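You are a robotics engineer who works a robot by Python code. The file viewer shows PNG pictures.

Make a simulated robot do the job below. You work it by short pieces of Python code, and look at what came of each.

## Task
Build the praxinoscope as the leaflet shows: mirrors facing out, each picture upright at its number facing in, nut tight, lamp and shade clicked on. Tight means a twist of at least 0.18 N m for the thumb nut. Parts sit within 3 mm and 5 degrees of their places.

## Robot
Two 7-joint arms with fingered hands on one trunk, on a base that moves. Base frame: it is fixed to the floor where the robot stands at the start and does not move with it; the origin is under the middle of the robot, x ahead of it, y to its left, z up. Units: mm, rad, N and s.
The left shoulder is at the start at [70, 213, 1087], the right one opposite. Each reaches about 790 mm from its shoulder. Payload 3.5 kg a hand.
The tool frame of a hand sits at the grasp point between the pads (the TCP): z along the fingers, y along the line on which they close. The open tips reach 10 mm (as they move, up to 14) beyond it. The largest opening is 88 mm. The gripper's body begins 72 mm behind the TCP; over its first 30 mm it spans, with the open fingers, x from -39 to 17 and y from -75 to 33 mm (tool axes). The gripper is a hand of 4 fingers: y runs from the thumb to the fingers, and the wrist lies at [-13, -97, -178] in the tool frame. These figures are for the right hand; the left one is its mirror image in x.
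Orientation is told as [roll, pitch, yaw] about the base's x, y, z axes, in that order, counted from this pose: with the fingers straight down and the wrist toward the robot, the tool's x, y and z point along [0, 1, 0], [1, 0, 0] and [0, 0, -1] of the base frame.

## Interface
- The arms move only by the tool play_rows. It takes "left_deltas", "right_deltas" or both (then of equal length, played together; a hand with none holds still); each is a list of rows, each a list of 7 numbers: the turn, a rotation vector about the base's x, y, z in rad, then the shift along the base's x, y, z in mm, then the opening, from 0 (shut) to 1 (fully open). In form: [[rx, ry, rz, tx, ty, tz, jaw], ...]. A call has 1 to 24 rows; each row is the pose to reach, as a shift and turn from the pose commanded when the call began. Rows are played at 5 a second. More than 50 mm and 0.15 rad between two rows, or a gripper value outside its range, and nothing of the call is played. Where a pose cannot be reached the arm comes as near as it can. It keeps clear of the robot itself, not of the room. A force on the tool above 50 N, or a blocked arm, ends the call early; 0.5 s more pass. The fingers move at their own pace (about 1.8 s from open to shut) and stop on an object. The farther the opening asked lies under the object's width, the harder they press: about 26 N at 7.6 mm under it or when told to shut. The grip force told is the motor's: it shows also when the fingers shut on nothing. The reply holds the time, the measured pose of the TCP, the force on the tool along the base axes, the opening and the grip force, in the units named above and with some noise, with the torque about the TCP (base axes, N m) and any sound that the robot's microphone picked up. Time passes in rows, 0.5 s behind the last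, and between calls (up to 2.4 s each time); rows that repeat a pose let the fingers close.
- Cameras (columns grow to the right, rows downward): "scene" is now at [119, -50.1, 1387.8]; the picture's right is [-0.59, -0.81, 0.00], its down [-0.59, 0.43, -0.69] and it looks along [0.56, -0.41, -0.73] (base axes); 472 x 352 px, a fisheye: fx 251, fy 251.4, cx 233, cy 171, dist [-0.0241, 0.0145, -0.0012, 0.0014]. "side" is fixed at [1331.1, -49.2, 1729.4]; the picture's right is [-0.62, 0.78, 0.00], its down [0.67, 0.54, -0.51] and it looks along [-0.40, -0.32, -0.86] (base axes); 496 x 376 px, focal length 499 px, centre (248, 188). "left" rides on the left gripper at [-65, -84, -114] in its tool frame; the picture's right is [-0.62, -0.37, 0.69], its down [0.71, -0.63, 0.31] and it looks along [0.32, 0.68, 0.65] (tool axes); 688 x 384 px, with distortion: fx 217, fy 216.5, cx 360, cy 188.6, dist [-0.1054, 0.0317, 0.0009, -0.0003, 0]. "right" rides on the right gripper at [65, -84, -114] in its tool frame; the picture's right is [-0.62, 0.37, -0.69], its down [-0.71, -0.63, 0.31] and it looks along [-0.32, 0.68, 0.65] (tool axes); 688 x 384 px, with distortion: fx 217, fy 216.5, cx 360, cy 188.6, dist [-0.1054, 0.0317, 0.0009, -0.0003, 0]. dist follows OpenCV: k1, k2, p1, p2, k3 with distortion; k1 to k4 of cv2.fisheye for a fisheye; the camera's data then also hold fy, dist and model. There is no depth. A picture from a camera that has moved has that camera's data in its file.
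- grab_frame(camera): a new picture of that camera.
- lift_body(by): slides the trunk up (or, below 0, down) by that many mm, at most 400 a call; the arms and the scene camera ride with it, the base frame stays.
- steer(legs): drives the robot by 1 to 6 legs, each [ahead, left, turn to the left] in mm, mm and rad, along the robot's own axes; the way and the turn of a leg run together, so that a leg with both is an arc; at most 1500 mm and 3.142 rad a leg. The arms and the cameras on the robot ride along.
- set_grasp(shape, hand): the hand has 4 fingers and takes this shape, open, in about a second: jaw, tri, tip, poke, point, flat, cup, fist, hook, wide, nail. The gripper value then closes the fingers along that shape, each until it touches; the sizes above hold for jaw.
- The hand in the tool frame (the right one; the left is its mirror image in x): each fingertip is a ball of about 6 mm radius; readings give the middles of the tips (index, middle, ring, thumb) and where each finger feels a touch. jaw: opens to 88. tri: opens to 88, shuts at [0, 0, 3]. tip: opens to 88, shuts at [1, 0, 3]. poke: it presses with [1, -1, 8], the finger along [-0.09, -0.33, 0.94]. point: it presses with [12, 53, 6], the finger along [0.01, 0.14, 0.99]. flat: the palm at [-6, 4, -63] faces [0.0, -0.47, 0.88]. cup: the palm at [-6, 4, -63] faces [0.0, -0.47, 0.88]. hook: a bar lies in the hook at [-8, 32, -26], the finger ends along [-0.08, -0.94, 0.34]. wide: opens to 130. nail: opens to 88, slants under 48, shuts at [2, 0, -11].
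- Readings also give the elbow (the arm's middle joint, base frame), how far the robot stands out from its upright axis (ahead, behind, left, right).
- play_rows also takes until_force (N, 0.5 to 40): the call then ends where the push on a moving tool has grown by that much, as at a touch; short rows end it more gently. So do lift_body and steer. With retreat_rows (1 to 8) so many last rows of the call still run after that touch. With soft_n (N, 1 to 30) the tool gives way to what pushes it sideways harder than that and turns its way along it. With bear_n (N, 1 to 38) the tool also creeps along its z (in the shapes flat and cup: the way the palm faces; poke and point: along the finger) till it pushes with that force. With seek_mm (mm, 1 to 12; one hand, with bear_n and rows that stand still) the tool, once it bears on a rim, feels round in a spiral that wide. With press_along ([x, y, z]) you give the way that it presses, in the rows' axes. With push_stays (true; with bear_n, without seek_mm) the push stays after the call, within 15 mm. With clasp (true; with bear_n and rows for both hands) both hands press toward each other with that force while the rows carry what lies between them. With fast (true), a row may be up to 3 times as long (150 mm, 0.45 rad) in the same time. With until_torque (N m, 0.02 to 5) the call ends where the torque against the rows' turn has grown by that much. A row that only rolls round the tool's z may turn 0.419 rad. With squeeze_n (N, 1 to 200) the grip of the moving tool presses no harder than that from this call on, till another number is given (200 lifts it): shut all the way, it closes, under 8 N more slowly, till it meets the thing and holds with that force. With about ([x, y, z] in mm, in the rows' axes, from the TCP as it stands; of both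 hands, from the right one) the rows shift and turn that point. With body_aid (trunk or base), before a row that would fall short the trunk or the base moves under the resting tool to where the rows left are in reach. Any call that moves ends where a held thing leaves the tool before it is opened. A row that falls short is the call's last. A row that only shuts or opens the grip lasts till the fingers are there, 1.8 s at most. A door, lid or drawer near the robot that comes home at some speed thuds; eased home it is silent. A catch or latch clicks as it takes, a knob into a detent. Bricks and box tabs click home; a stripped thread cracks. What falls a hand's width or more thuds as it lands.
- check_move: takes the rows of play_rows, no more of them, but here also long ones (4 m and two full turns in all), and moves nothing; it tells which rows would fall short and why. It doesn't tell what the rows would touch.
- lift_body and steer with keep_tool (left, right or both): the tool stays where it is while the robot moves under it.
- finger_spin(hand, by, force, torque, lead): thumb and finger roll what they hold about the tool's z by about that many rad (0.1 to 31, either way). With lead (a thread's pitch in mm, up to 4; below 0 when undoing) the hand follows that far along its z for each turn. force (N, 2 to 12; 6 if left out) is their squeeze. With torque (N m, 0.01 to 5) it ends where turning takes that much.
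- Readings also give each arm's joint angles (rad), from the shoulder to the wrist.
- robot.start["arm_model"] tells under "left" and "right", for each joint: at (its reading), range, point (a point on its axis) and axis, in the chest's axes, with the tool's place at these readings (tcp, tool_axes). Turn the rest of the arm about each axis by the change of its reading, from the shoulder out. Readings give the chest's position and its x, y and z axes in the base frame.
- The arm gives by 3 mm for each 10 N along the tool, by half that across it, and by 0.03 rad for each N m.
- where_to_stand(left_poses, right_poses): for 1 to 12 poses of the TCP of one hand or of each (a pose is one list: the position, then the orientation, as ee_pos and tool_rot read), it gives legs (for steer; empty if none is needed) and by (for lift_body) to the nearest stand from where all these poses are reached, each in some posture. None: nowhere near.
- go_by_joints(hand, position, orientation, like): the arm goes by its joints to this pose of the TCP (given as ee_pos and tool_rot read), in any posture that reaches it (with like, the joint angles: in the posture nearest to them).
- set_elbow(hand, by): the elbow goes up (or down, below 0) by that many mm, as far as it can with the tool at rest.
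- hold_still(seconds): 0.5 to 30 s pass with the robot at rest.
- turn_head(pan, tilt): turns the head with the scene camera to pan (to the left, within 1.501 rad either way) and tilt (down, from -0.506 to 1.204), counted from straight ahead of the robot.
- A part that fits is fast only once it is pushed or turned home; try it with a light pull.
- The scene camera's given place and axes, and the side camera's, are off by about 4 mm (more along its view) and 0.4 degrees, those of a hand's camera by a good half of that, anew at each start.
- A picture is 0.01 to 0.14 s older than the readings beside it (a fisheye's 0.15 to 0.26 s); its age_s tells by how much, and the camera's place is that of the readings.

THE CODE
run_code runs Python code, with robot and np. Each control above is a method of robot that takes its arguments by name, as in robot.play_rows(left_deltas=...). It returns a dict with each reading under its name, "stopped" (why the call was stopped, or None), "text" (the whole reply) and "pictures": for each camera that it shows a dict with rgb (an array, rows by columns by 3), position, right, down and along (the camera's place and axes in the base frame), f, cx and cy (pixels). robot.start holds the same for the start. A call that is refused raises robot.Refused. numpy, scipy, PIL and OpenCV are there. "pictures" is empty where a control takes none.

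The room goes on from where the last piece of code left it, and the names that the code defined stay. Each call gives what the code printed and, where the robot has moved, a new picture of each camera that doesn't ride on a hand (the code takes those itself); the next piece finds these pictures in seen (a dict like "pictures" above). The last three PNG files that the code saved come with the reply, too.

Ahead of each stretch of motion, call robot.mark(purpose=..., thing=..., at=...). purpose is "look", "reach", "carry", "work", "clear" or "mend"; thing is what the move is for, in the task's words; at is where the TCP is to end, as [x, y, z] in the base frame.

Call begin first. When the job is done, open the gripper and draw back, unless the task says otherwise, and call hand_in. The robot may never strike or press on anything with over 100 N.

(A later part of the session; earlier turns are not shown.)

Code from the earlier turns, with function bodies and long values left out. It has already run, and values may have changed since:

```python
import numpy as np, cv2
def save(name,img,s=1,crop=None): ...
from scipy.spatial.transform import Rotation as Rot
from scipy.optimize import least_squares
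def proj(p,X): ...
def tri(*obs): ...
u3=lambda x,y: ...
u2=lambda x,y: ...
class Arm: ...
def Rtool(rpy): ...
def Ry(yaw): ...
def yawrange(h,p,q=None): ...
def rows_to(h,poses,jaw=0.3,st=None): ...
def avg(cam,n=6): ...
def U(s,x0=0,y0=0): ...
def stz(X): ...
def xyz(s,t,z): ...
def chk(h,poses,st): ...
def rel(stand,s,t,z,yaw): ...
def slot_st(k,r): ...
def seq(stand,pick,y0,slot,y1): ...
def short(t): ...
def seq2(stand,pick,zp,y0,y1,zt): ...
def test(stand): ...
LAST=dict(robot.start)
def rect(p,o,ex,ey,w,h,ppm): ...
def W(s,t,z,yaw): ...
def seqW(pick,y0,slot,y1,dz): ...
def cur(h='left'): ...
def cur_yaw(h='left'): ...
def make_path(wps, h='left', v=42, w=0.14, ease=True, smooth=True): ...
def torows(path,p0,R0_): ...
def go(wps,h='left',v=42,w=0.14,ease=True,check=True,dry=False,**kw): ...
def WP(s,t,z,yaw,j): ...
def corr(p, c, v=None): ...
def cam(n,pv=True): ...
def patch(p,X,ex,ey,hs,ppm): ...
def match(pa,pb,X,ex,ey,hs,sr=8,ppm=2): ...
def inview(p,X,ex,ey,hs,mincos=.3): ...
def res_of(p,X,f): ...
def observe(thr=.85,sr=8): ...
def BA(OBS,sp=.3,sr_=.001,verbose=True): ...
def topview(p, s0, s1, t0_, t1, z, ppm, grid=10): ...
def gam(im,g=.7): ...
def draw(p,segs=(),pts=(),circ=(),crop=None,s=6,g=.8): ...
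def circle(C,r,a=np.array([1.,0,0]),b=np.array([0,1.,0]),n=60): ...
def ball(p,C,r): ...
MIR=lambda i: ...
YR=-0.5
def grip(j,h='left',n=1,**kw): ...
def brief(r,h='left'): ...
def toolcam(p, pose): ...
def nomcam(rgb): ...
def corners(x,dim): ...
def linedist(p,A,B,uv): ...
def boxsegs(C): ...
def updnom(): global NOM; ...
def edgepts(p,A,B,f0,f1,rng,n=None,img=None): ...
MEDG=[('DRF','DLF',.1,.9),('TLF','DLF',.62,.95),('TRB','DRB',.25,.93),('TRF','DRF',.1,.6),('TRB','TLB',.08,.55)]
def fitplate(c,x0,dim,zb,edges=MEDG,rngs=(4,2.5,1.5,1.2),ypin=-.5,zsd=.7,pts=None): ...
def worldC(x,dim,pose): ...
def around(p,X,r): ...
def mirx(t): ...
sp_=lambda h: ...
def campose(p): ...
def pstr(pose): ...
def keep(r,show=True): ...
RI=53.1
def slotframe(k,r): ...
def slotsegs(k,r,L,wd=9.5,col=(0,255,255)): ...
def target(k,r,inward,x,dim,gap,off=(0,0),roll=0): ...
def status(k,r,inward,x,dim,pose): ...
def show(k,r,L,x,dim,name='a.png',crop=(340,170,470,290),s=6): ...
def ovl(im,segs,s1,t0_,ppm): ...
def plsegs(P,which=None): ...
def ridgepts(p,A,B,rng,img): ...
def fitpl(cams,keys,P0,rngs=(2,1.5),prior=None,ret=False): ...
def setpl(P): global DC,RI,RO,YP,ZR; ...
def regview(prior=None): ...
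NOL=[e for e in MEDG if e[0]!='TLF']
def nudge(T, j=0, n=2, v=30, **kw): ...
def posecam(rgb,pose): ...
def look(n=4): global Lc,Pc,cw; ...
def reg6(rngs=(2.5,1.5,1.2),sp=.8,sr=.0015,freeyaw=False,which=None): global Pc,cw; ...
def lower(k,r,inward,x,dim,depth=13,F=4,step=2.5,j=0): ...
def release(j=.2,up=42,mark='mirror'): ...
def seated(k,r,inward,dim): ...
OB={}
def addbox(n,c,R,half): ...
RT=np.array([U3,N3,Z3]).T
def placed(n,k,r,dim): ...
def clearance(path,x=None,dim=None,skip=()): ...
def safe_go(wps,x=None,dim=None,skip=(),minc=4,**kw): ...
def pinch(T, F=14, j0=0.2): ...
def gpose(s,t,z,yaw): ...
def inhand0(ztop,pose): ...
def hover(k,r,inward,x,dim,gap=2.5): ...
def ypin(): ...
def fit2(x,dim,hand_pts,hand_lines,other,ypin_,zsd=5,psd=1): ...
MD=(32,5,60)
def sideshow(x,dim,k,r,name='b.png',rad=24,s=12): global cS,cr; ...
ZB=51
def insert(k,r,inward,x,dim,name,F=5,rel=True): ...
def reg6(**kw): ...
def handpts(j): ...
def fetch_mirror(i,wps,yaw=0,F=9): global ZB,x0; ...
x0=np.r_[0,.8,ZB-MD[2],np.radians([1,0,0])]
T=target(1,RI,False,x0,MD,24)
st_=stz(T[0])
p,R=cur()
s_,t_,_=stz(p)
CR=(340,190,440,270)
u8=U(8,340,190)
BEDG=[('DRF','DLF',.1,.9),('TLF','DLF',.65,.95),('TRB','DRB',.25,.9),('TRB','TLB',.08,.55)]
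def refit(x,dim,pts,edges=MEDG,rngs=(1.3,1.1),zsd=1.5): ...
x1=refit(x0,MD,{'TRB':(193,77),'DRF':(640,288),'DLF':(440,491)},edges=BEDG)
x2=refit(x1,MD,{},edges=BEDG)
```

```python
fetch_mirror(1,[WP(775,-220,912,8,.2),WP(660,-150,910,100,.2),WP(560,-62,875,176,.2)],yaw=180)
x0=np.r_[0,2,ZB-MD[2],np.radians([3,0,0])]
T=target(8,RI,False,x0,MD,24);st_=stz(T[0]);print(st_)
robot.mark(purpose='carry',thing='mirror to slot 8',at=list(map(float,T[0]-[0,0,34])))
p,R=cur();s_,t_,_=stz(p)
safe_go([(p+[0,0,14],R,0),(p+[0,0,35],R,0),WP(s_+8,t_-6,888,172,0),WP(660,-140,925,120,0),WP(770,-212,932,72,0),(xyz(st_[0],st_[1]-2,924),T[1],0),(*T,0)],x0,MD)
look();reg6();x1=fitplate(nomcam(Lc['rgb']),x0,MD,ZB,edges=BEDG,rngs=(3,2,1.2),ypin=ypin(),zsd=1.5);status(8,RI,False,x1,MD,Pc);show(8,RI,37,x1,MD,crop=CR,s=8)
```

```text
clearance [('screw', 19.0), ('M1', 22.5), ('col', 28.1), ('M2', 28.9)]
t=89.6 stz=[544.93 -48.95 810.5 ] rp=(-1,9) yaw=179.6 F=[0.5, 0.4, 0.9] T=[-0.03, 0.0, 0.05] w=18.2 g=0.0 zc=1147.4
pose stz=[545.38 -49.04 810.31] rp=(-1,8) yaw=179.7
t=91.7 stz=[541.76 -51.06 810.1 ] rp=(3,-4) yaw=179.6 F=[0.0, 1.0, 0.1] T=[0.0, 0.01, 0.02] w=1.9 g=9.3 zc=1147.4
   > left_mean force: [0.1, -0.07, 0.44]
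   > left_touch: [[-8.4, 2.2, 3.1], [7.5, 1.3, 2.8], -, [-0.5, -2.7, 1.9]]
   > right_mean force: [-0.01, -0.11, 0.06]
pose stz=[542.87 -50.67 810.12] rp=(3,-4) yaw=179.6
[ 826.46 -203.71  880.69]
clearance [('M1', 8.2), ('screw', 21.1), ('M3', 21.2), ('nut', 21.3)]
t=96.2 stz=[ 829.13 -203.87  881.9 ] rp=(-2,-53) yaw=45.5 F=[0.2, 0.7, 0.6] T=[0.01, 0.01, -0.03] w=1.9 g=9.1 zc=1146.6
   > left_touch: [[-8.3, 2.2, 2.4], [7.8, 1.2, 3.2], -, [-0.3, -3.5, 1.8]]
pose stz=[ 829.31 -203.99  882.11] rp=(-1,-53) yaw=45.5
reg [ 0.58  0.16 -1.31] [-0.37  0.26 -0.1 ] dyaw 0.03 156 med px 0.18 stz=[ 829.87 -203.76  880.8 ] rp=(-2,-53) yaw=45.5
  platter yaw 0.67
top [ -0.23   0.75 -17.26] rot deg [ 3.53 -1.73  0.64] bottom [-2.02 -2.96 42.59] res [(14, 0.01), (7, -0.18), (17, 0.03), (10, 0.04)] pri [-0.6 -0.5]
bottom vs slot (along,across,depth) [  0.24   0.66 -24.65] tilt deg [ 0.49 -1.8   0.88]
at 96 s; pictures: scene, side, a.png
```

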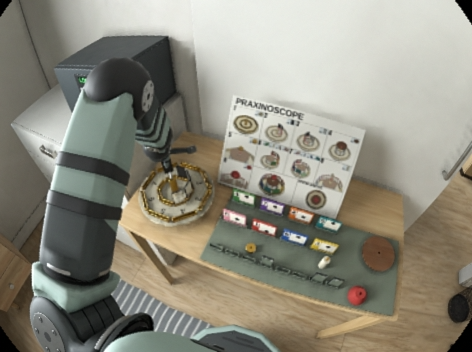

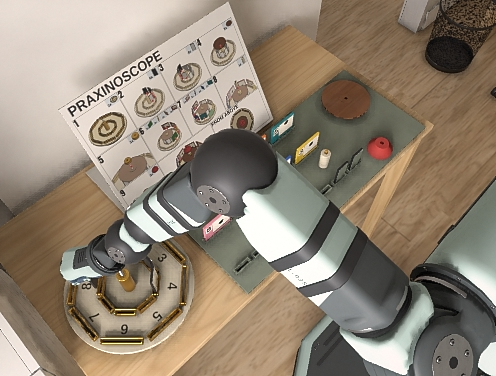

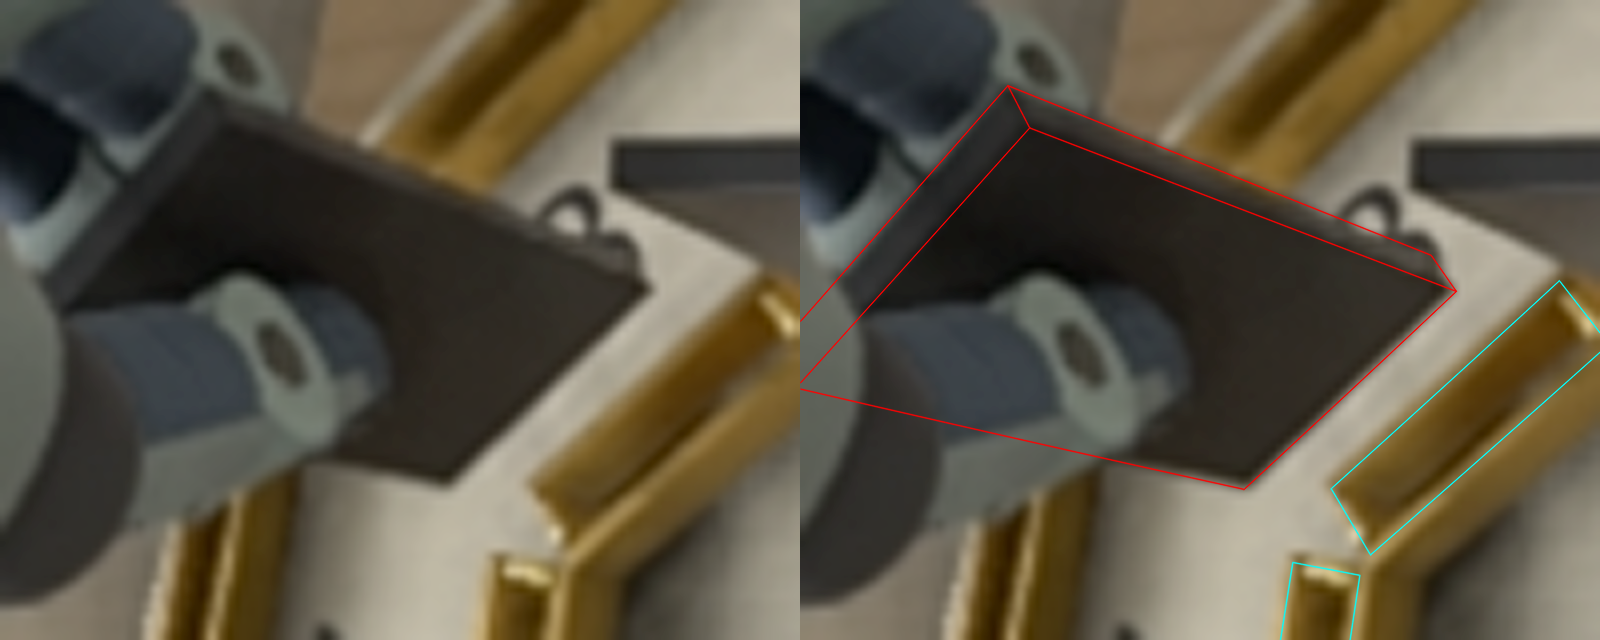

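```python
def finish(k,r,inward,x,dim,name,edges,F=4):
    global x2
    hover(k,r,inward,x,dim,2.5)
    x2=refit(x,dim,{},edges=edges);e1,a1=status(k,r,inward,x,dim,Pc);e2,a2=status(k,r,inward,x2,dim,Pc)
    if np.abs(e1-e2)[:2].max()<.7 and np.abs(a1-a2).max()<1.6 and np.abs(e2[:2]).max()<2.5: return insert(k,r,inward,(x+x2)/2,dim,name,F)
    show(k,r,dim[0]+5,x2,dim,crop=CR,s=8 if r<80 else 6);print('PAUSED')
finish(8,RI,False,x1,MD,'mirror in slot 8',BEDG)
```

```text
t=97.0 stz=[ 827.33 -203.19  857.7 ] rp=(32,-63) yaw=46.4 F=[-0.2, 0.0, -0.4] T=[0.0, -0.03, -0.01] w=1.9 g=8.5 zc=1146.6
   > left_touch: [[-7.8, 1.9, 2.8], [8.1, 1.6, 2.8], -, [-0.1, -3.2, 2.2]]
pose stz=[ 827.15 -203.53  857.82] rp=(31,-63) yaw=46.3
reg [-0.08 -0.81 -0.44] [-0.58  0.41  0.11] dyaw -0.05 121 med px 0.14 stz=[ 827.17 -204.34  857.38] rp=(31,-63) yaw=46.4
  platter yaw 0.62
top [ -0.27   1.06 -17.03] rot deg [ 4.34 -1.95  1.13] bottom [-2.27 -3.5  42.76] res [(14, -0.06), (7, -0.14), (16, 0.0), (10, 0.04)] pri [-0.4 -0.4]
bottom vs slot (along,across,depth) [-0.64 -0.41 -1.18] tilt deg [-0.09  0.06 -0.15]
bottom vs slot (along,across,depth) [-0.89 -0.94 -0.97] tilt deg [ 0.72 -0.16  0.32]
STOPPED: stopped in row 8 (left hand): the force on the tool changed by as much as was asked; the commanded pose now lies on the row's line, as far along as the tool got
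t=99.2 stz=[ 827.59 -204.47  846.  ] rp=(29,-65) yaw=46.4 F=[0.1, 0.8, 2.4] T=[-0.03, 0.01, 0.01] w=2.1 g=8.5 zc=1146.6
   > left_touch: [[-8.4, 1.7, 2.5], [8.0, 1.5, 3.7], -, [-0.9, -3.6, 2.3]]
   > stopped in row 8 (left hand): the force on the tool changed by as much as was asked; the commanded pose now lies on the row's line, as far along as the tool got
pose stz=[ 827.96 -204.83  846.36] rp=(30,-66) yaw=46.3
reg [ 0.58  0.14 -0.51] [-0.06  0.05 -0.1 ] dyaw -0.02 105 med px 0.19 stz=[ 828.52 -204.63  845.85] rp=(30,-66) yaw=46.3
  platter yaw 0.59
bottom vs slot (along,across,depth) [-0.06  0.58 10.46] tilt deg [ 0.19 -0.12  0.11]
t=101.5 stz=[ 827.52 -203.06  886.6 ] rp=(30,-65) yaw=46.4 F=[0.0, 0.4, 0.1] T=[0.01, 0.0, 0.0] w=18.7 g=0.0 zc=1146.6
pose stz=[ 827.97 -203.81  887.37] rp=(30,-65) yaw=46.3
reg [ 0.3  -0.06 -0.47] [-0.09  0.07 -0.04] dyaw 0.01 152 med px 0.17 stz=[ 828.27 -203.84  886.89] rp=(30,-65) yaw=46.3
  platter yaw 0.6
at 102 s; pictures: scene, side, a.png
```

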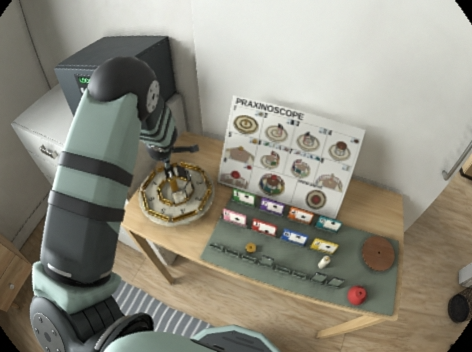

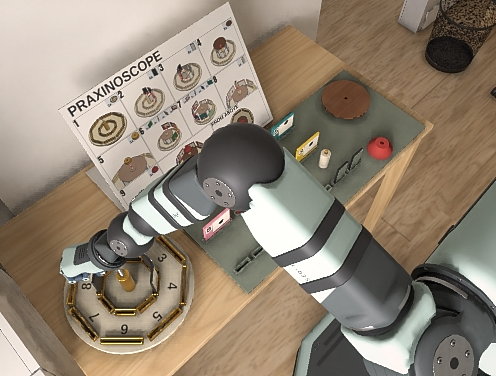

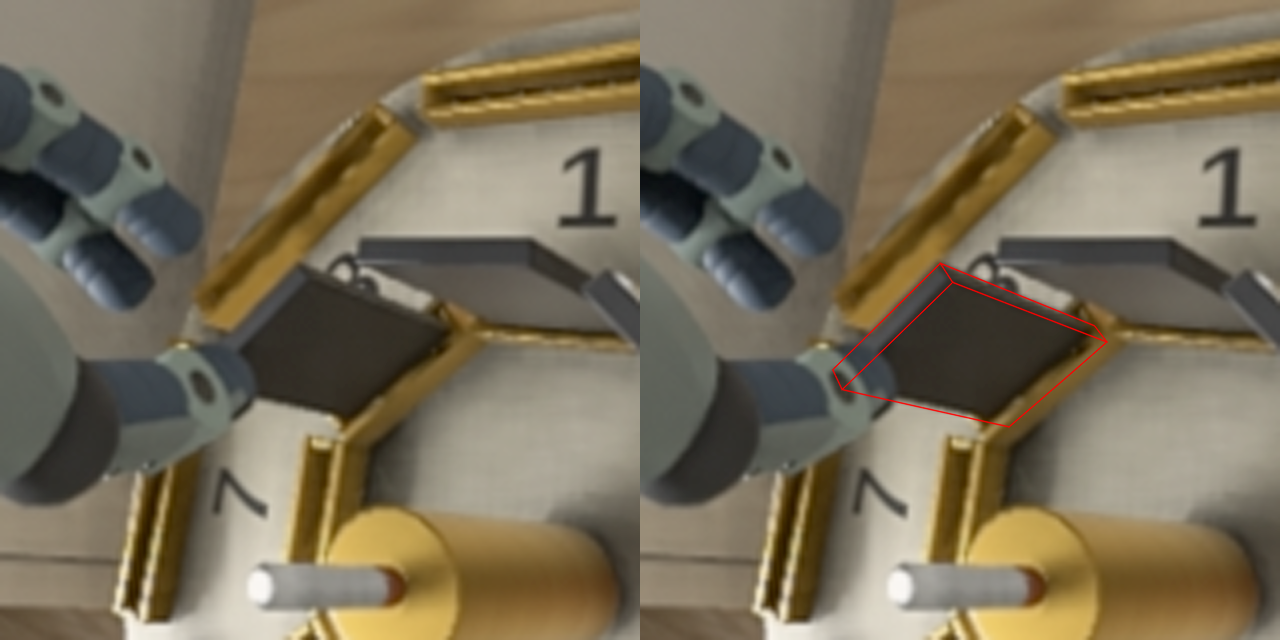

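```python
addbox('dresser',xyz(977+300,-310,450),RT,(300,205,450));addbox('safe',xyz(1025+200,-390,1025),RT,(200,130,128))
fetch_mirror(3,[WP(822,-204,918,44,.2),WP(730,-170,918,32,.2),WP(470,-62,878,3,.2)])
x0=np.r_[0,1.5,ZB-MD[2],np.radians([3.5,-1.3,0])]
T=target(7,RI,True,x0,MD,24);st_=stz(T[0]);print(st_)
robot.mark(purpose='carry',thing='mirror to slot 7',at=list(map(float,T[0]-[0,0,34])))
p,R=cur();s_,t_,_=stz(p)
safe_go([(p+[0,0,14],R,0),(p+[0,0,30],R,0),WP(s_+25,t_-8,868,-3,0),WP(640,-70,895,-30,0),WP(800,-85,900,-70,0),(xyz(st_[0]+12,st_[1]+14,900),T[1],0),(*T,0)],x0,MD)
look();reg6();x1=fitplate(nomcam(Lc['rgb']),x0,MD,ZB,rngs=(3,2,1.2),ypin=ypin(),zsd=1.5);status(7,RI,True,x1,MD,Pc);show(7,RI,37,x1,MD,crop=CR,s=8)
```

```text
clearance [('screw', 13.0), ('M8', 24.2), ('col', 26.7), ('M1', 31.6)]
t=104.6 stz=[445.02 -50.04 812.9 ] rp=(4,0) yaw=-0.6 F=[-0.8, 0.2, -0.3] T=[-0.01, 0.0, 0.02] w=18.7 g=0.0 zc=1149.6
pose stz=[444.59 -50.8  813.08] rp=(3,-1) yaw=-0.6
t=106.3 stz=[443.78 -51.5  810.6 ] rp=(3,0) yaw=-0.6 F=[0.2, -0.4, 0.1] T=[0.01, 0.02, 0.0] w=0.4 g=9.1 zc=1149.5
   > left_mean force: [0.05, -0.05, 0.08]
   > left_touch: [[-6.9, 1.2, 5.0], [6.9, 2.2, 3.0], -, [-0.2, -2.7, 2.6]]
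   > right_mean force: [-0.07, 0.35, 0.11]
pose stz=[444.46 -51.5  809.76] rp=(3,-0) yaw=-0.6
[ 842.79 -167.34  880.36]
clearance [('M8', 9.6), ('M4', 24.3), ('screw', 26.5), ('col', 32.6)]
t=110.0 stz=[ 843.93 -167.7   878.5 ] rp=(18,-65) yaw=-89.1 F=[0.1, -0.5, -0.4] T=[0.01, 0.0, -0.01] w=0.0 g=9.4 zc=1148.9
   > left_touch: [[-7.9, 2.7, 3.1], [7.5, 2.2, 3.0], -, [-0.1, -2.7, 3.5]]
pose stz=[ 843.96 -167.05  879.18] rp=(18,-67) yaw=-89.1
reg [ 0.   -0.75 -0.67] [0.72 0.55 0.15] dyaw -0.24 154 med px 0.18 stz=[ 844.05 -167.8   878.5 ] rp=(17,-67) yaw=-89.1
  platter yaw 0.36
top [  2.21   1.15 -17.02] rot deg [ 3.02 -2.24  1.92] bottom [-0.08 -2.04 42.85] res [(14, 0.04), (8, -0.09), (18, 0.01), (15, 0.1), (10, -0.0)] pri [-0.2 -0.1]
bottom vs slot (along,across,depth) [  1.28  -0.88 -22.16] tilt deg [-0.82 -1.2   1.35]
at 110 s; pictures: scene, side, a.png
```

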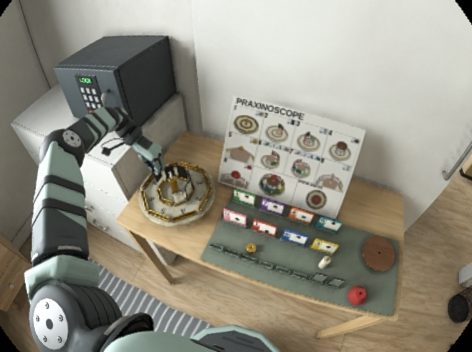

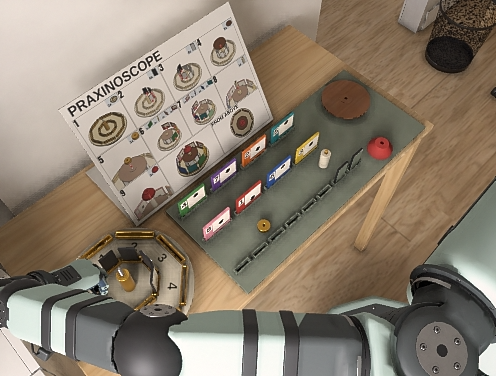

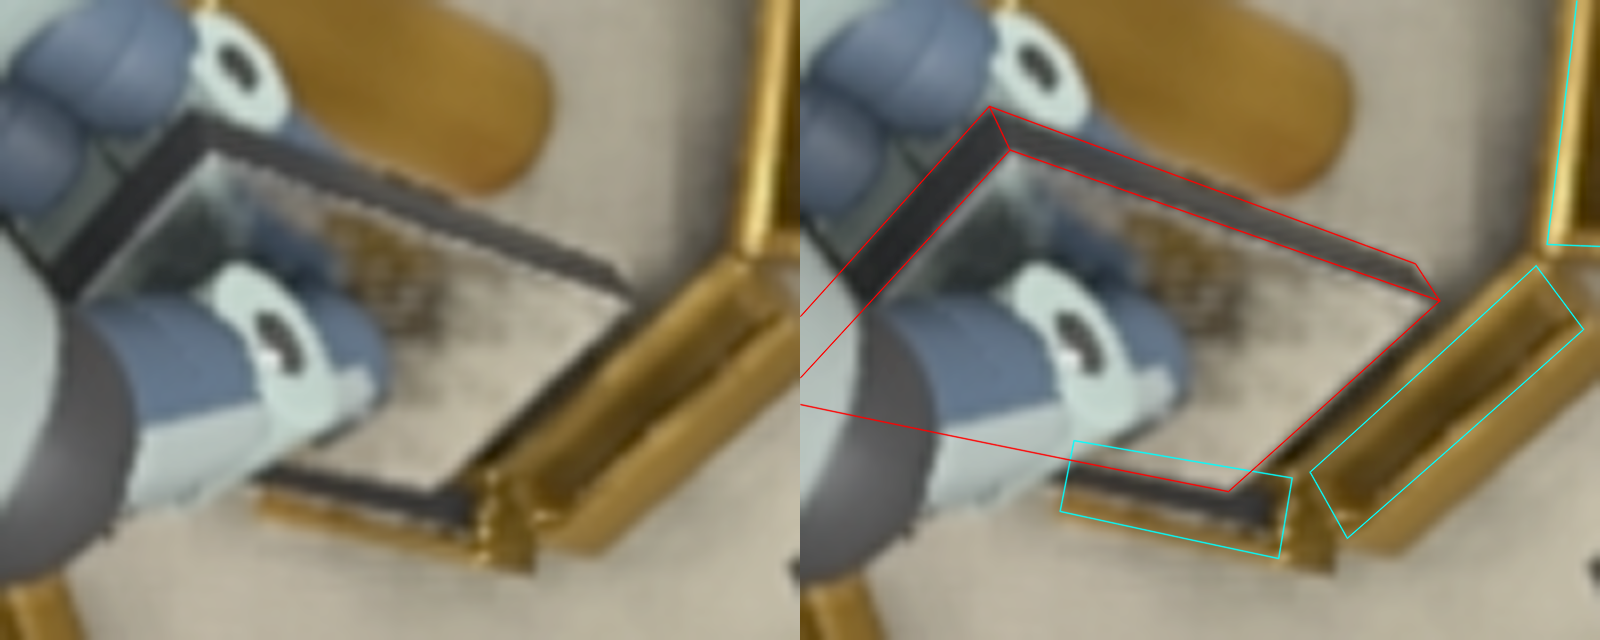

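```python
finish(7,RI,True,x1,MD,'mirror in slot 7',MEDG)
```

```text
t=111.6 stz=[ 841.61 -165.26  860.1 ] rp=(35,-50) yaw=-87.7 F=[0.9, -0.1, -0.4] T=[0.0, -0.01, -0.01] w=0.0 g=9.2 zc=1148.9
   > left_touch: [[-7.9, 2.0, 2.8], [6.7, 2.5, 1.8], -, [0.4, -3.2, 2.6]]
pose stz=[ 841.56 -164.91  860.22] rp=(36,-50) yaw=-87.7
reg [ 0.51 -0.66 -0.42] [0.31 0.51 0.11] dyaw 0.02 126 med px 0.15 stz=[ 842.15 -165.5   859.81] rp=(35,-51) yaw=-87.7
  platter yaw 0.38
top [  2.14   0.85 -17.31] rot deg [ 2.82 -2.27  1.73] bottom [-0.2  -2.14 42.57] res [(14, -0.05), (8, -0.09), (17, -0.02), (15, 0.2), (10, -0.01)] pri [-0.4 -0.3]
bottom vs slot (along,across,depth) [-0.22  0.27 -3.47] tilt deg [ 0.13 -0.17 -0.05]
bottom vs slot (along,across,depth) [-0.35  0.16 -3.74] tilt deg [-0.06 -0.2  -0.24]
STOPPED: stopped in row 8 (left hand): the force on the tool changed by as much as was asked; the commanded pose now lies on the row's line, as far along as the tool got
t=113.8 stz=[ 840.59 -166.8   844.4 ] rp=(38,-48) yaw=-88.1 F=[0.9, -0.3, 0.8] T=[0.03, 0.01, -0.05] w=0.0 g=8.4 zc=1148.8
   > left_touch: [[-7.9, 1.5, 2.7], [7.6, 2.3, 2.3], -, [-0.4, -2.9, 3.1]]
   > stopped in row 8 (left hand): the force on the tool changed by as much as was asked; the commanded pose now lies on the row's line, as far along as the tool got
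pose stz=[ 840.68 -166.15  845.43] rp=(38,-49) yaw=-88.1
reg [ 0.74 -0.48 -0.51] [0.49 0.59 0.07] dyaw 0.19 122 med px 0.15 stz=[ 841.47 -166.54  844.92] rp=(38,-50) yaw=-88.1
  platter yaw 0.57
bottom vs slot (along,across,depth) [ 1.02  0.86 11.28] tilt deg [ 0.1  -0.05  0.48]
t=116.2 stz=[ 842.55 -166.36  887.  ] rp=(38,-48) yaw=-88.1 F=[0.5, -0.1, -0.5] T=[-0.03, -0.03, 0.01] w=16.4 g=0.0 zc=1148.9
pose stz=[ 842.29 -165.3   887.4 ] rp=(39,-49) yaw=-88.0
reg [-0.9  -0.46  0.05] [0.53 0.74 0.1 ] dyaw -0.13 152 med px 0.22 stz=[ 841.45 -165.86  887.45] rp=(38,-50) yaw=-88.0
  platter yaw 0.44
at 116 s; pictures: scene, side, a.png
```

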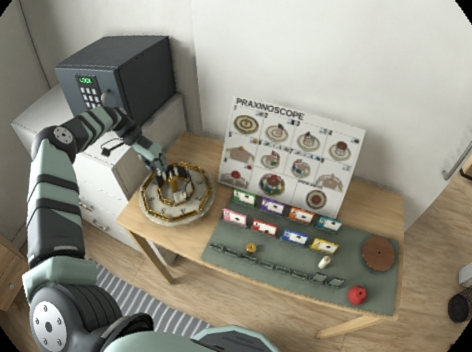

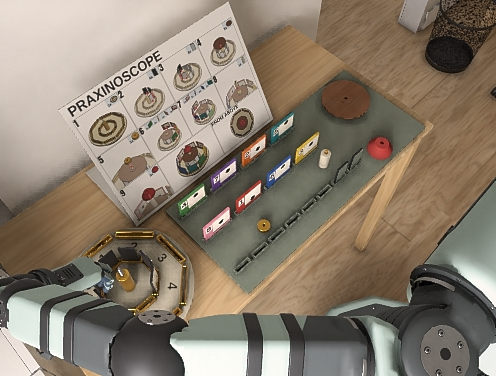

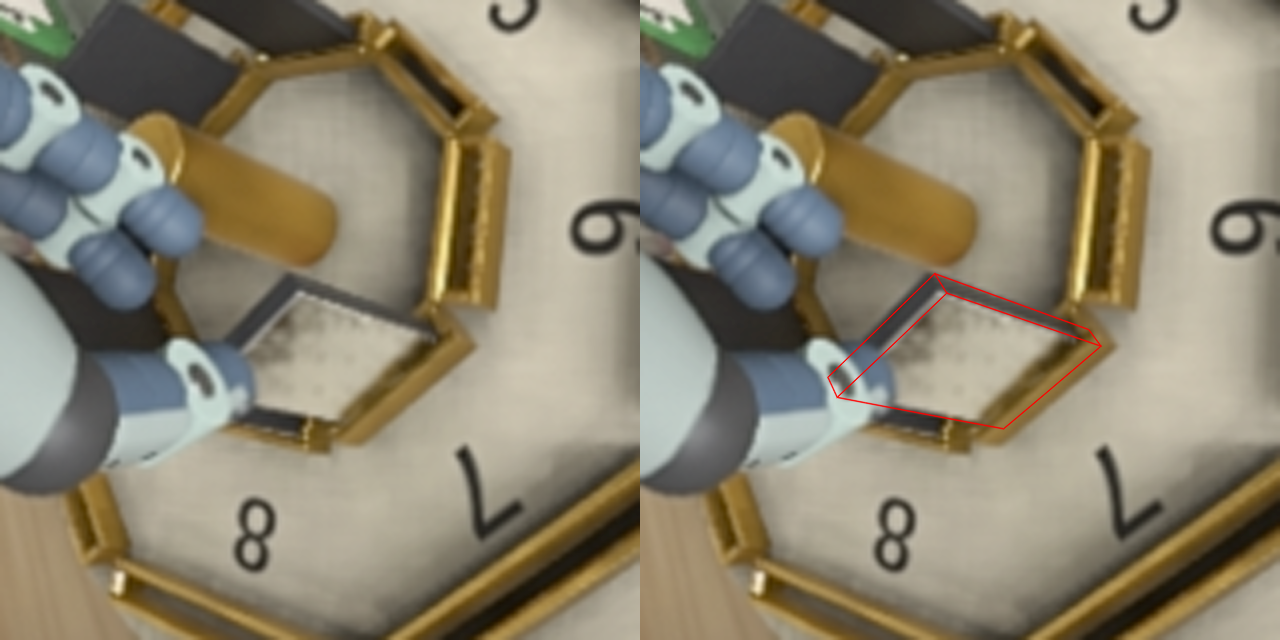

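```python
def tilt(R,deg): return R@Rot.from_rotvec([0,np.radians(deg),0]).as_matrix()
for a in(-10,-15,-20,-25):
    G=gpose(*MIR(7),811,YR);Rt=tilt(G[1],a);xx=np.r_[0,1,-17,0,np.radians(-a),0]
    out=[]
    for k in(5,6):
        T=target(k,RI,True,xx,MD,24);T2=target(k,RI,True,xx,MD,-10)
        out.append(short(chk('left',[W(800,-100,920,-60),W(500,-70,890,-10),(G[0]+[0,0,45],Rt),(G[0],Rt),(G[0]+[0,0,45],Rt),(xyz(500,-65,890),Rt),(T[0]+[0,0,25],T[1]),T,T2],LAST)))
    print(a,'wrist s',stz(G[0]+Rt@[13,-97,-178])[0],out)
```

```text
-10 wrist s 289.3497047145026 ['ok', 'ok']
-15 wrist s 304.26408615506733 ['ok', 'ok']
-20 wrist s 318.73229904105546 ['ok', 'ok']
-25 wrist s 332.6442315362586 ['ok', 'ok']
at 116 s; pictures: scene, side
```

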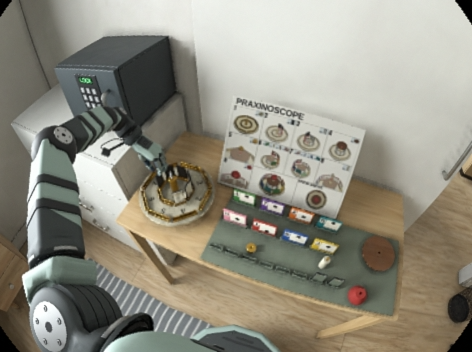

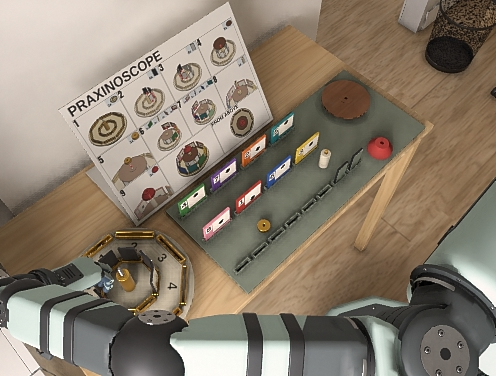

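```python
fetch_mirror(6,[WP(835,-140,905,-80,.2),WP(720,-85,900,-50,.2),WP(330,-55,875,-3,.2)])
x0=np.r_[0,1.2,ZB-MD[2],np.radians([3.2,-1.5,.5])]
T=target(6,RI,True,x0,MD,24);st_=stz(T[0]);print(st_)
robot.mark(purpose='carry',thing='mirror to slot 6',at=list(map(float,T[0]-[0,0,34])))
p,R=cur();s_,t_,_=stz(p)
safe_go([(p+[0,0,14],R,0),(p+[0,0,30],R,0),WP(s_+25,t_-6,865,-1,0),WP(640,-68,893,-25,0),(xyz(st_[0]-8,st_[1]+28,897),T[1],0),(*T,0)],x0,MD)
look();reg6();x1=fitplate(nomcam(Lc['rgb']),x0,MD,ZB,rngs=(3,2,1.2),ypin=ypin(),zsd=1.5);status(6,RI,True,x1,MD,Pc);show(6,RI,37,x1,MD,crop=CR,s=8)
```

```text
clearance [('lamp', 11.2), ('M7', 19.7), ('screw', 19.8), ('m7', 23.7)]
t=121.7 stz=[294.52 -49.48 810.1 ] rp=(1,2) yaw=-0.6 F=[0.2, 0.2, 0.3] T=[0.0, 0.0, -0.01] w=16.4 g=0.1 zc=1147.4
pose stz=[293.97 -48.86 810.44] rp=(0,2) yaw=-0.6
t=123.1 stz=[293.27 -50.74 810.2 ] rp=(1,2) yaw=-0.6 F=[0.4, -0.3, -0.5] T=[0.05, -0.01, 0.0] w=1.2 g=9.6 zc=1149.3
   > left_mean force: [-0.26, -0.21, 0.68]
   > left_touch: [[-6.2, 3.0, 2.8], [7.4, 2.0, 3.0], -, [0.0, -2.1, 2.2]]
   > right_mean force: [-0.03, 0.14, 0.13]
pose stz=[293.94 -50.85 810.87] rp=(1,2) yaw=-0.5
[ 827.06 -129.89  881.49]
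clearance [('M7', 9.4), ('m7', 15.1), ('M4', 17.1), ('lamp', 19.2)]
t=126.9 stz=[ 829.51 -128.26  882.  ] rp=(29,-61) yaw=-43.8 F=[0.6, 0.1, 0.2] T=[-0.02, -0.03, 0.01] w=0.5 g=9.2 zc=1148.3
   > left_touch: [[-7.3, 2.0, 3.2], [7.6, 3.4, 2.3], -, [0.6, -1.9, 3.3]]
pose stz=[ 829.75 -128.5   881.83] rp=(30,-61) yaw=-43.9
reg [-0.25 -1.39 -0.56] [-0.64 -0.73  0.19] dyaw 0.24 150 med px 0.11 stz=[ 829.66 -129.92  881.27] rp=(31,-61) yaw=-43.9
  platter yaw 0.68
top [  2.75   2.02 -16.46] rot deg [ 4.43 -1.83 -0.61] bottom [ 0.81 -2.61 43.33] res [(14, -0.02), (8, -0.07), (18, -0.13), (15, 0.07), (10, -0.01)] pri [-0.2 -0.5]
bottom vs slot (along,across,depth) [  4.66  -2.11 -24.45] tilt deg [ 0.95 -0.08 -1.12]
at 127 s; pictures: scene, side, a.png
```

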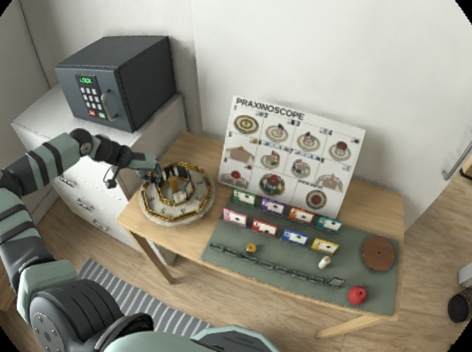

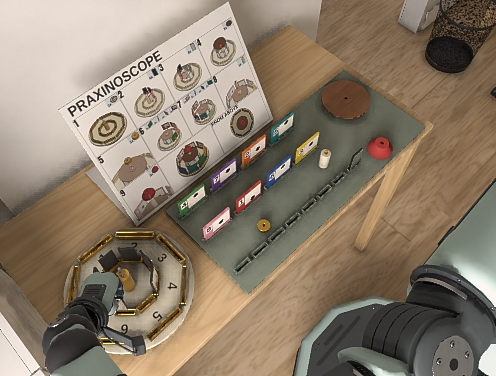

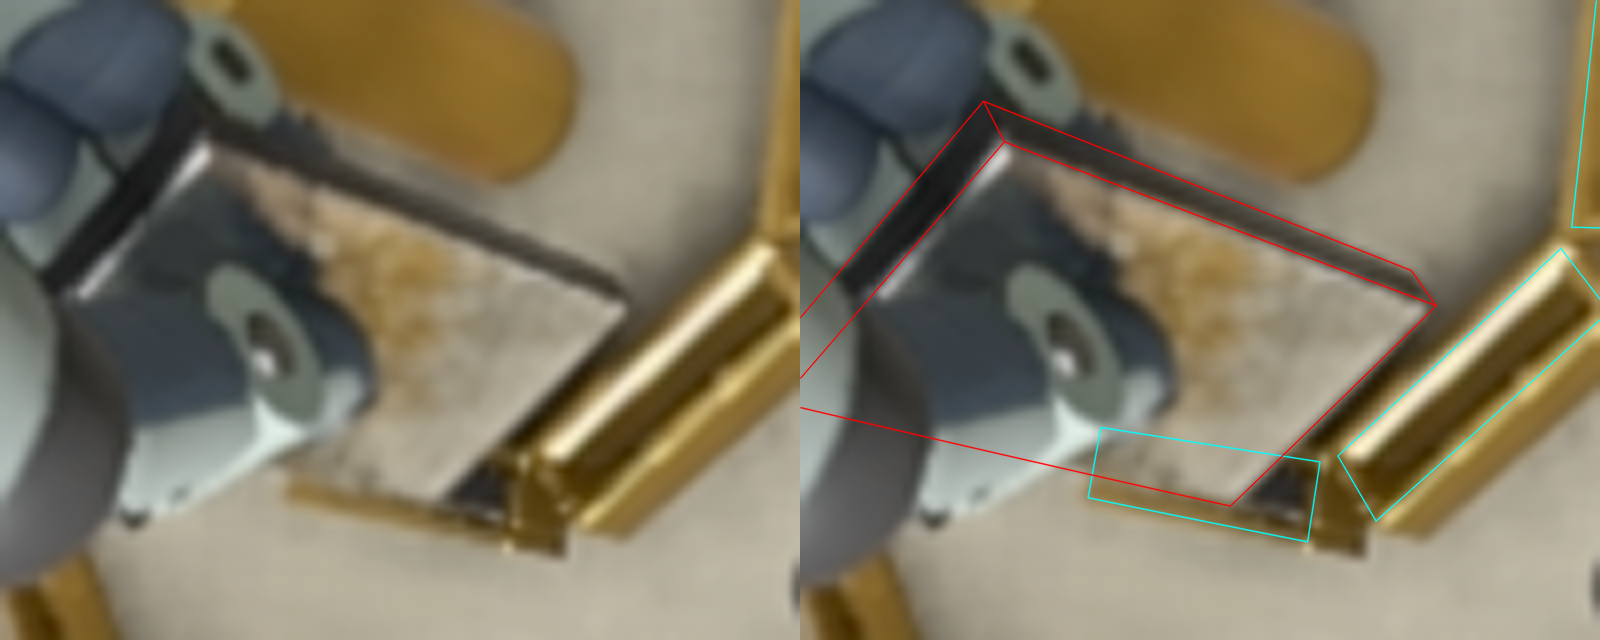

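```python
print('elbow',stz(LAST['left_elbow']),LAST['left_joint angles'])
finish(6,RI,True,x1,MD,'mirror in slot 6',NOL)
print('elbow',stz(LAST['left_elbow']),LAST['left_joint angles'])
```

```text
elbow [ 910.89  205.14 1173.1 ] [2.203, 1.368, 0.649, 1.604, 0.613, -0.438, -1.99]
t=128.4 stz=[ 823.27 -125.81  860.2 ] rp=(31,-78) yaw=-45.1 F=[-0.2, 0.0, -0.3] T=[-0.03, 0.01, 0.01] w=0.5 g=9.3 zc=1148.3
   > left_touch: [[-6.7, 3.3, 2.8], [7.5, 2.9, 3.3], -, [1.1, -2.5, 2.6]]
pose stz=[ 823.4  -126.55  860.61] rp=(31,-78) yaw=-45.0
reg [ 0.22 -1.34 -0.27] [-0.57 -0.97  0.21] dyaw -0.07 148 med px 0.13 stz=[ 823.78 -127.85  860.34] rp=(32,-78) yaw=-45.0
  platter yaw 0.61
top [  2.74   2.   -16.47] rot deg [ 4.6  -1.98 -0.5 ] bottom [ 0.65 -2.8  43.31] res [(14, -0.01), (13, -0.12), (15, 0.1), (10, -0.01)] pri [-0.2 -0.5]
bottom vs slot (along,across,depth) [-1.01  1.32 -3.53] tilt deg [-0.04 -0.02 -0.06]
bottom vs slot (along,across,depth) [-1.17  1.12 -3.53] tilt deg [ 0.13 -0.16  0.04]
STOPPED: stopped in row 8 (left hand): the force on the tool changed by as much as was asked; the commanded pose now lies on the row's line, as far along as the tool got
t=130.7 stz=[ 826.07 -128.08  847.  ] rp=(31,-78) yaw=-45.1 F=[-0.1, -0.2, 1.0] T=[0.0, 0.0, 0.04] w=0.5 g=8.7 zc=1148.2
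   > left_touch: [[-8.4, 2.9, 2.4], [8.7, 3.2, 3.5], -, [1.5, -1.8, 3.2]]
   > stopped in row 8 (left hand): the force on the tool changed by as much as was asked; the commanded pose now lies on the row's line, as far along as the tool got
pose stz=[ 825.57 -126.99  846.75] rp=(31,-79) yaw=-45.1
reg [-0.36 -1.29 -0.69] [-0.1  -0.77  0.14] dyaw 0.01 145 med px 0.13 stz=[ 825.37 -128.31  846.06] rp=(32,-78) yaw=-45.0
  platter yaw 0.62
bottom vs slot (along,across,depth) [ 0.35  0.45 10.76] tilt deg [ 0.03 -0.12  0.04]
t=133.2 stz=[ 825.44 -126.25  887.9 ] rp=(31,-79) yaw=-45.1 F=[-0.4, -0.2, 0.2] T=[0.01, 0.0, 0.0] w=17.4 g=0.1 zc=1148.3
pose stz=[ 825.31 -126.21  888.91] rp=(31,-78) yaw=-45.0
reg [-0.47 -1.   -0.79] [-0.88 -0.92  0.08] dyaw -0.02 160 med px 0.17 stz=[ 824.97 -127.26  888.12] rp=(33,-78) yaw=-45.0
  platter yaw 0.6
elbow [ 912.05  207.2  1173.6 ] [2.243, 1.386, 0.634, 1.625, 0.627, -0.447, -2.004]
at 133 s; pictures: scene, side, a.png
```

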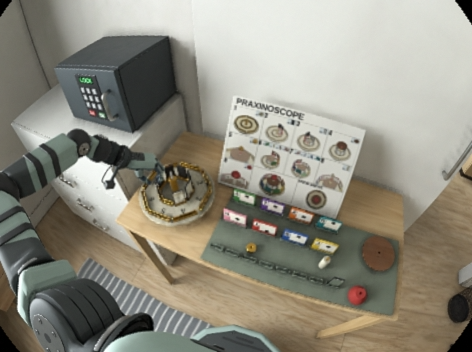

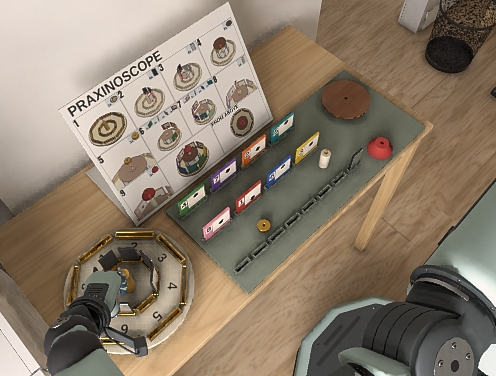

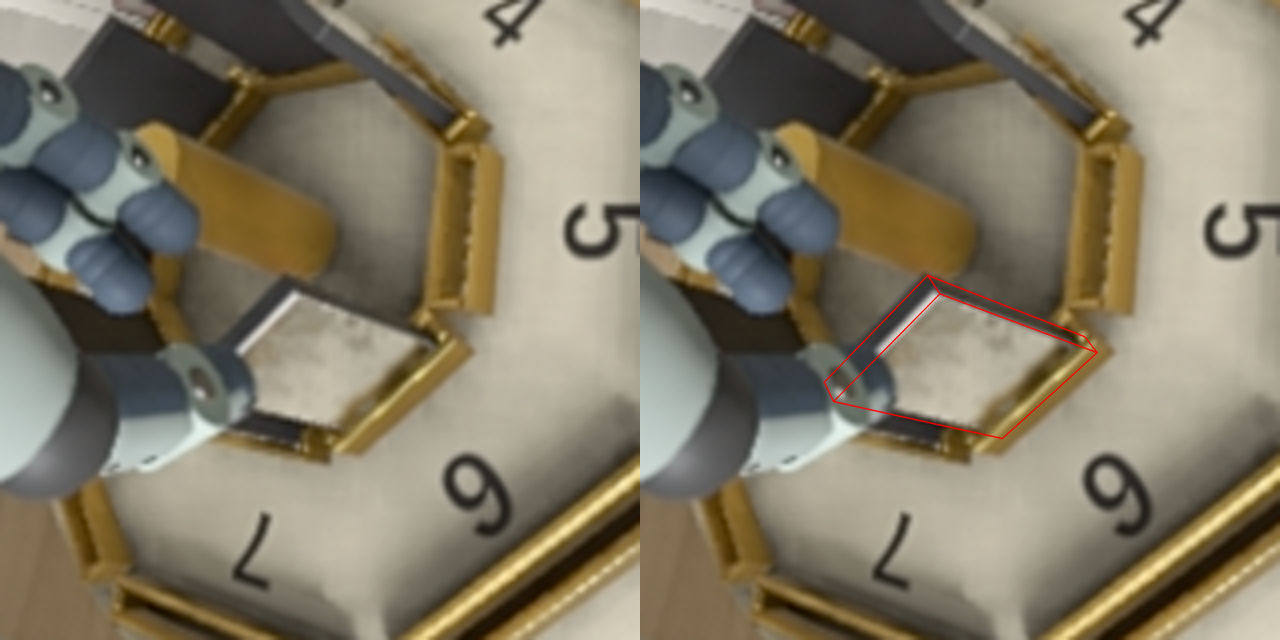

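```python
ROT0=np.zeros(3)
def fitplate(c,x0,dim,zb,edges=MEDG,rngs=(4,2.5,1.5,1.2),ypin=-.5,zsd=.7,pts=None):
    x=np.array(x0,float)
    def pri(x):
        R=Rot.from_rotvec(x[3:6]).as_matrix();bot=x[:3]+R[:,2]*dim[2];d=x[3:6]-ROT0
        return [((np.array([0,ypin,3])-x[:3])@R[:,1])/.7,(bot@Rot.from_rotvec(ROT0).as_matrix()[:,2]-zb)/zsd,d[0]/.15,d[1]/.08,d[2]/.08]
    if pts:
        x=least_squares(lambda x:np.r_[np.concatenate([proj(c,corners(x,dim)[k])-v for k,v in pts.items()])/.5,pri(x)],x).x
    for rng in rngs:
        C=corners(x,dim);E=[(a,b,edgepts(c,C[a],C[b],f0,f1,rng)) for a,b,f0,f1 in edges];E=[(a,b,np.array(e)) for a,b,e in E if len(e)>1]
        def f(x):
            C=corners(x,dim);r=np.concatenate([linedist(c,C[a],C[b],e) for a,b,e in E])/.4
            return np.r_[np.sign(r)*np.sqrt(np.log1p(r*r))*.6,pri(x)]
        x=least_squares(f,x,x_scale=[1,1,1,.02,.02,.02]).x
    C=corners(x,dim);R=Rot.from_rotvec(x[3:6]).as_matrix()
    print('top',x[:3],'rot deg',np.degrees(x[3:6]),'bottom',x[:3]+R[:,2]*dim[2],'res',[(len(e),round(float(np.median(linedist(c,C[a],C[b],e))),2)) for a,b,e in E],'pri',np.round(pri(x)[:2],1))
    return x
s_,t_=MIR(7);G=gpose(s_+1.5,t_+.5,811,YR);G=(G[0],tilt(G[1],-13))
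robot.mark(purpose='reach',thing='last mirror',at=list(map(float,G[0])))
safe_go([WP(815,-108,903,-42,.2),WP(720,-80,900,-32,.2),(xyz(285,-53,875),G[1],.2),(G[0]+[0,0,42],G[1],.2),(*G,.2)],skip=('m7',))
look(2);assert np.linalg.norm(Pc[0]-G[0])<5
pinch(G,9);OB.pop('m7');look(2);ZB=Pc[0][2]-766.8
ROT0=np.radians([0,13,0]);Rp=Rot.from_rotvec(ROT0).as_matrix()
x0=np.r_[Rp@[-1,1.2,ZB-MD[2]],np.radians([3.2,12,0])]
save('a.png',draw(nomcam(Lc['rgb']),boxsegs(corners(x0,MD)),crop=CR,s=8))
```

```text
clearance [('lamp', 19.3), ('M6', 21.6), ('screw', 24.9), ('M4', 28.3)]
t=137.8 stz=[244.97 -48.81 809.3 ] rp=(-224,5) yaw=-0.5 F=[-0.3, -0.5, -0.2] T=[0.01, 0.03, 0.0] w=17.4 g=0.2 zc=1143.8
pose stz=[245.9  -49.14 809.94] rp=(-223,3) yaw=-0.4
t=139.5 stz=[245.63 -48.43 810.8 ] rp=(-230,3) yaw=-0.3 F=[-0.1, 0.3, 0.2] T=[0.03, -0.02, 0.03] w=1.7 g=8.7 zc=1143.7
   > left_mean force: [0.08, -0.16, 0.06]
   > left_touch: [[-8.0, 2.4, 2.9], [7.3, 1.8, 2.9], -, [-0.2, -4.0, 2.1]]
   > right_mean force: [0.13, 0.17, -0.32]
pose stz=[245.95 -48.88 811.14] rp=(-231,2) yaw=-0.4
at 139 s; pictures: scene, side, a.png
```

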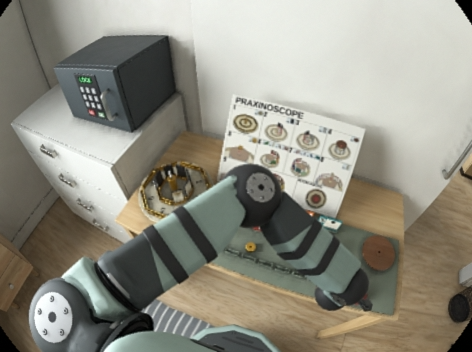

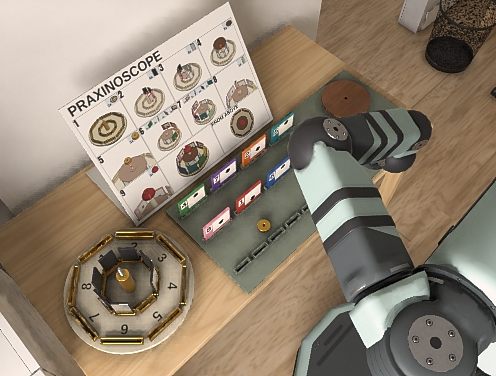

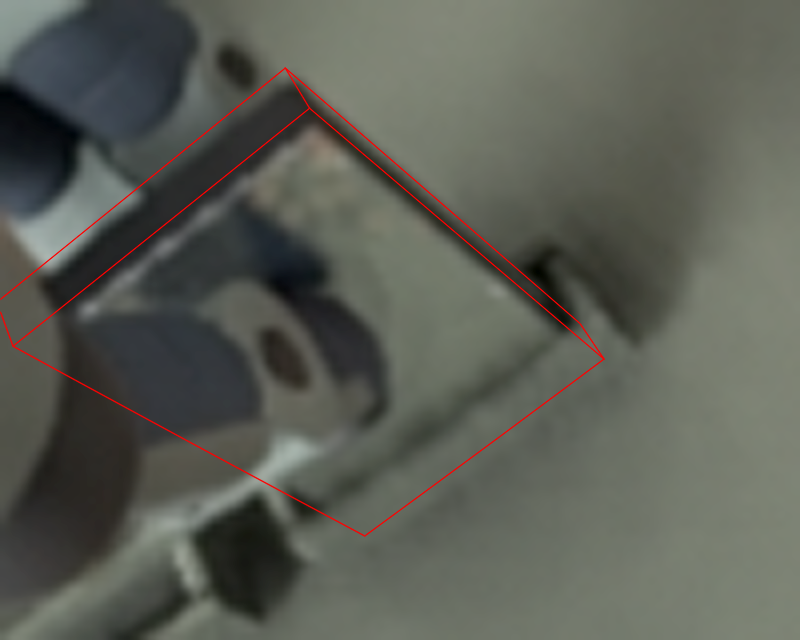

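```python
x0[1]=0
T=target(5,RI,True,x0,MD,24,off=(0,-12));st_=stz(T[0]);print(st_)
robot.mark(purpose='carry',thing='mirror to slot 5',at=list(map(float,target(5,RI,True,x0,MD,-10)[0])))
p,R=cur();s_,t_,_=stz(p)
safe_go([(p+[0,0,14],R,0),(p+[0,0,30],R,0),(xyz(s_+25,t_-3,865),R,0),(xyz(640,-66,893),R,0),(xyz(st_[0]-18,st_[1]+22,892),T[1],0),(*T,0)],x0,MD)
TEDG=[('DRF','DLF',.1,.9),('TLF','DLF',.7,.95),('TRB','DRB',.1,.93),('TRB','TLB',.08,.7)]
look();reg6();x1=fitplate(nomcam(Lc['rgb']),x0,MD,ZB,edges=TEDG,rngs=(3,2,1.2),ypin=ypin(),zsd=1.5);status(5,RI,True,x1,MD,Pc);show(5,RI,37,x1,MD,crop=CR,s=8)
```

```text
[ 790.04 -103.47  881.84]
clearance [('M4', 16.6), ('M6', 17.5), ('lamp', 26.8), ('screw', 35.0)]
t=143.9 stz=[ 791.65 -103.8   882.  ] rp=(-211,-60) yaw=0.5 F=[-0.1, -0.1, -0.3] T=[0.01, -0.03, 0.01] w=1.6 g=8.6 zc=1147.8
   > left_touch: [[-7.4, 2.5, 2.3], [7.9, 2.1, 2.4], -, [-0.2, -3.3, 1.4]]
pose stz=[ 791.31 -104.32  882.06] rp=(-211,-61) yaw=0.5
reg [ 0.42 -1.81 -1.2 ] [-0.59 -0.82  0.15] dyaw 0.15 163 med px 0.15 stz=[ 791.95 -106.06  880.86] rp=(-210,-62) yaw=0.5
  platter yaw 0.76
top [ -3.09   0.65 -16.47] rot deg [ 3.04 13.24  0.04] bottom [10.65 -2.5  41.86] res [(14, 0.01), (4, 0.6), (19, -0.05), (14, 0.01)] pri [-0.1 -0.8]
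bottom vs slot (along,across,depth) [  5.01  -8.36 -24.18] tilt deg [-0.52  1.22  0.54]
at 144 s; pictures: scene, side, a.png
```

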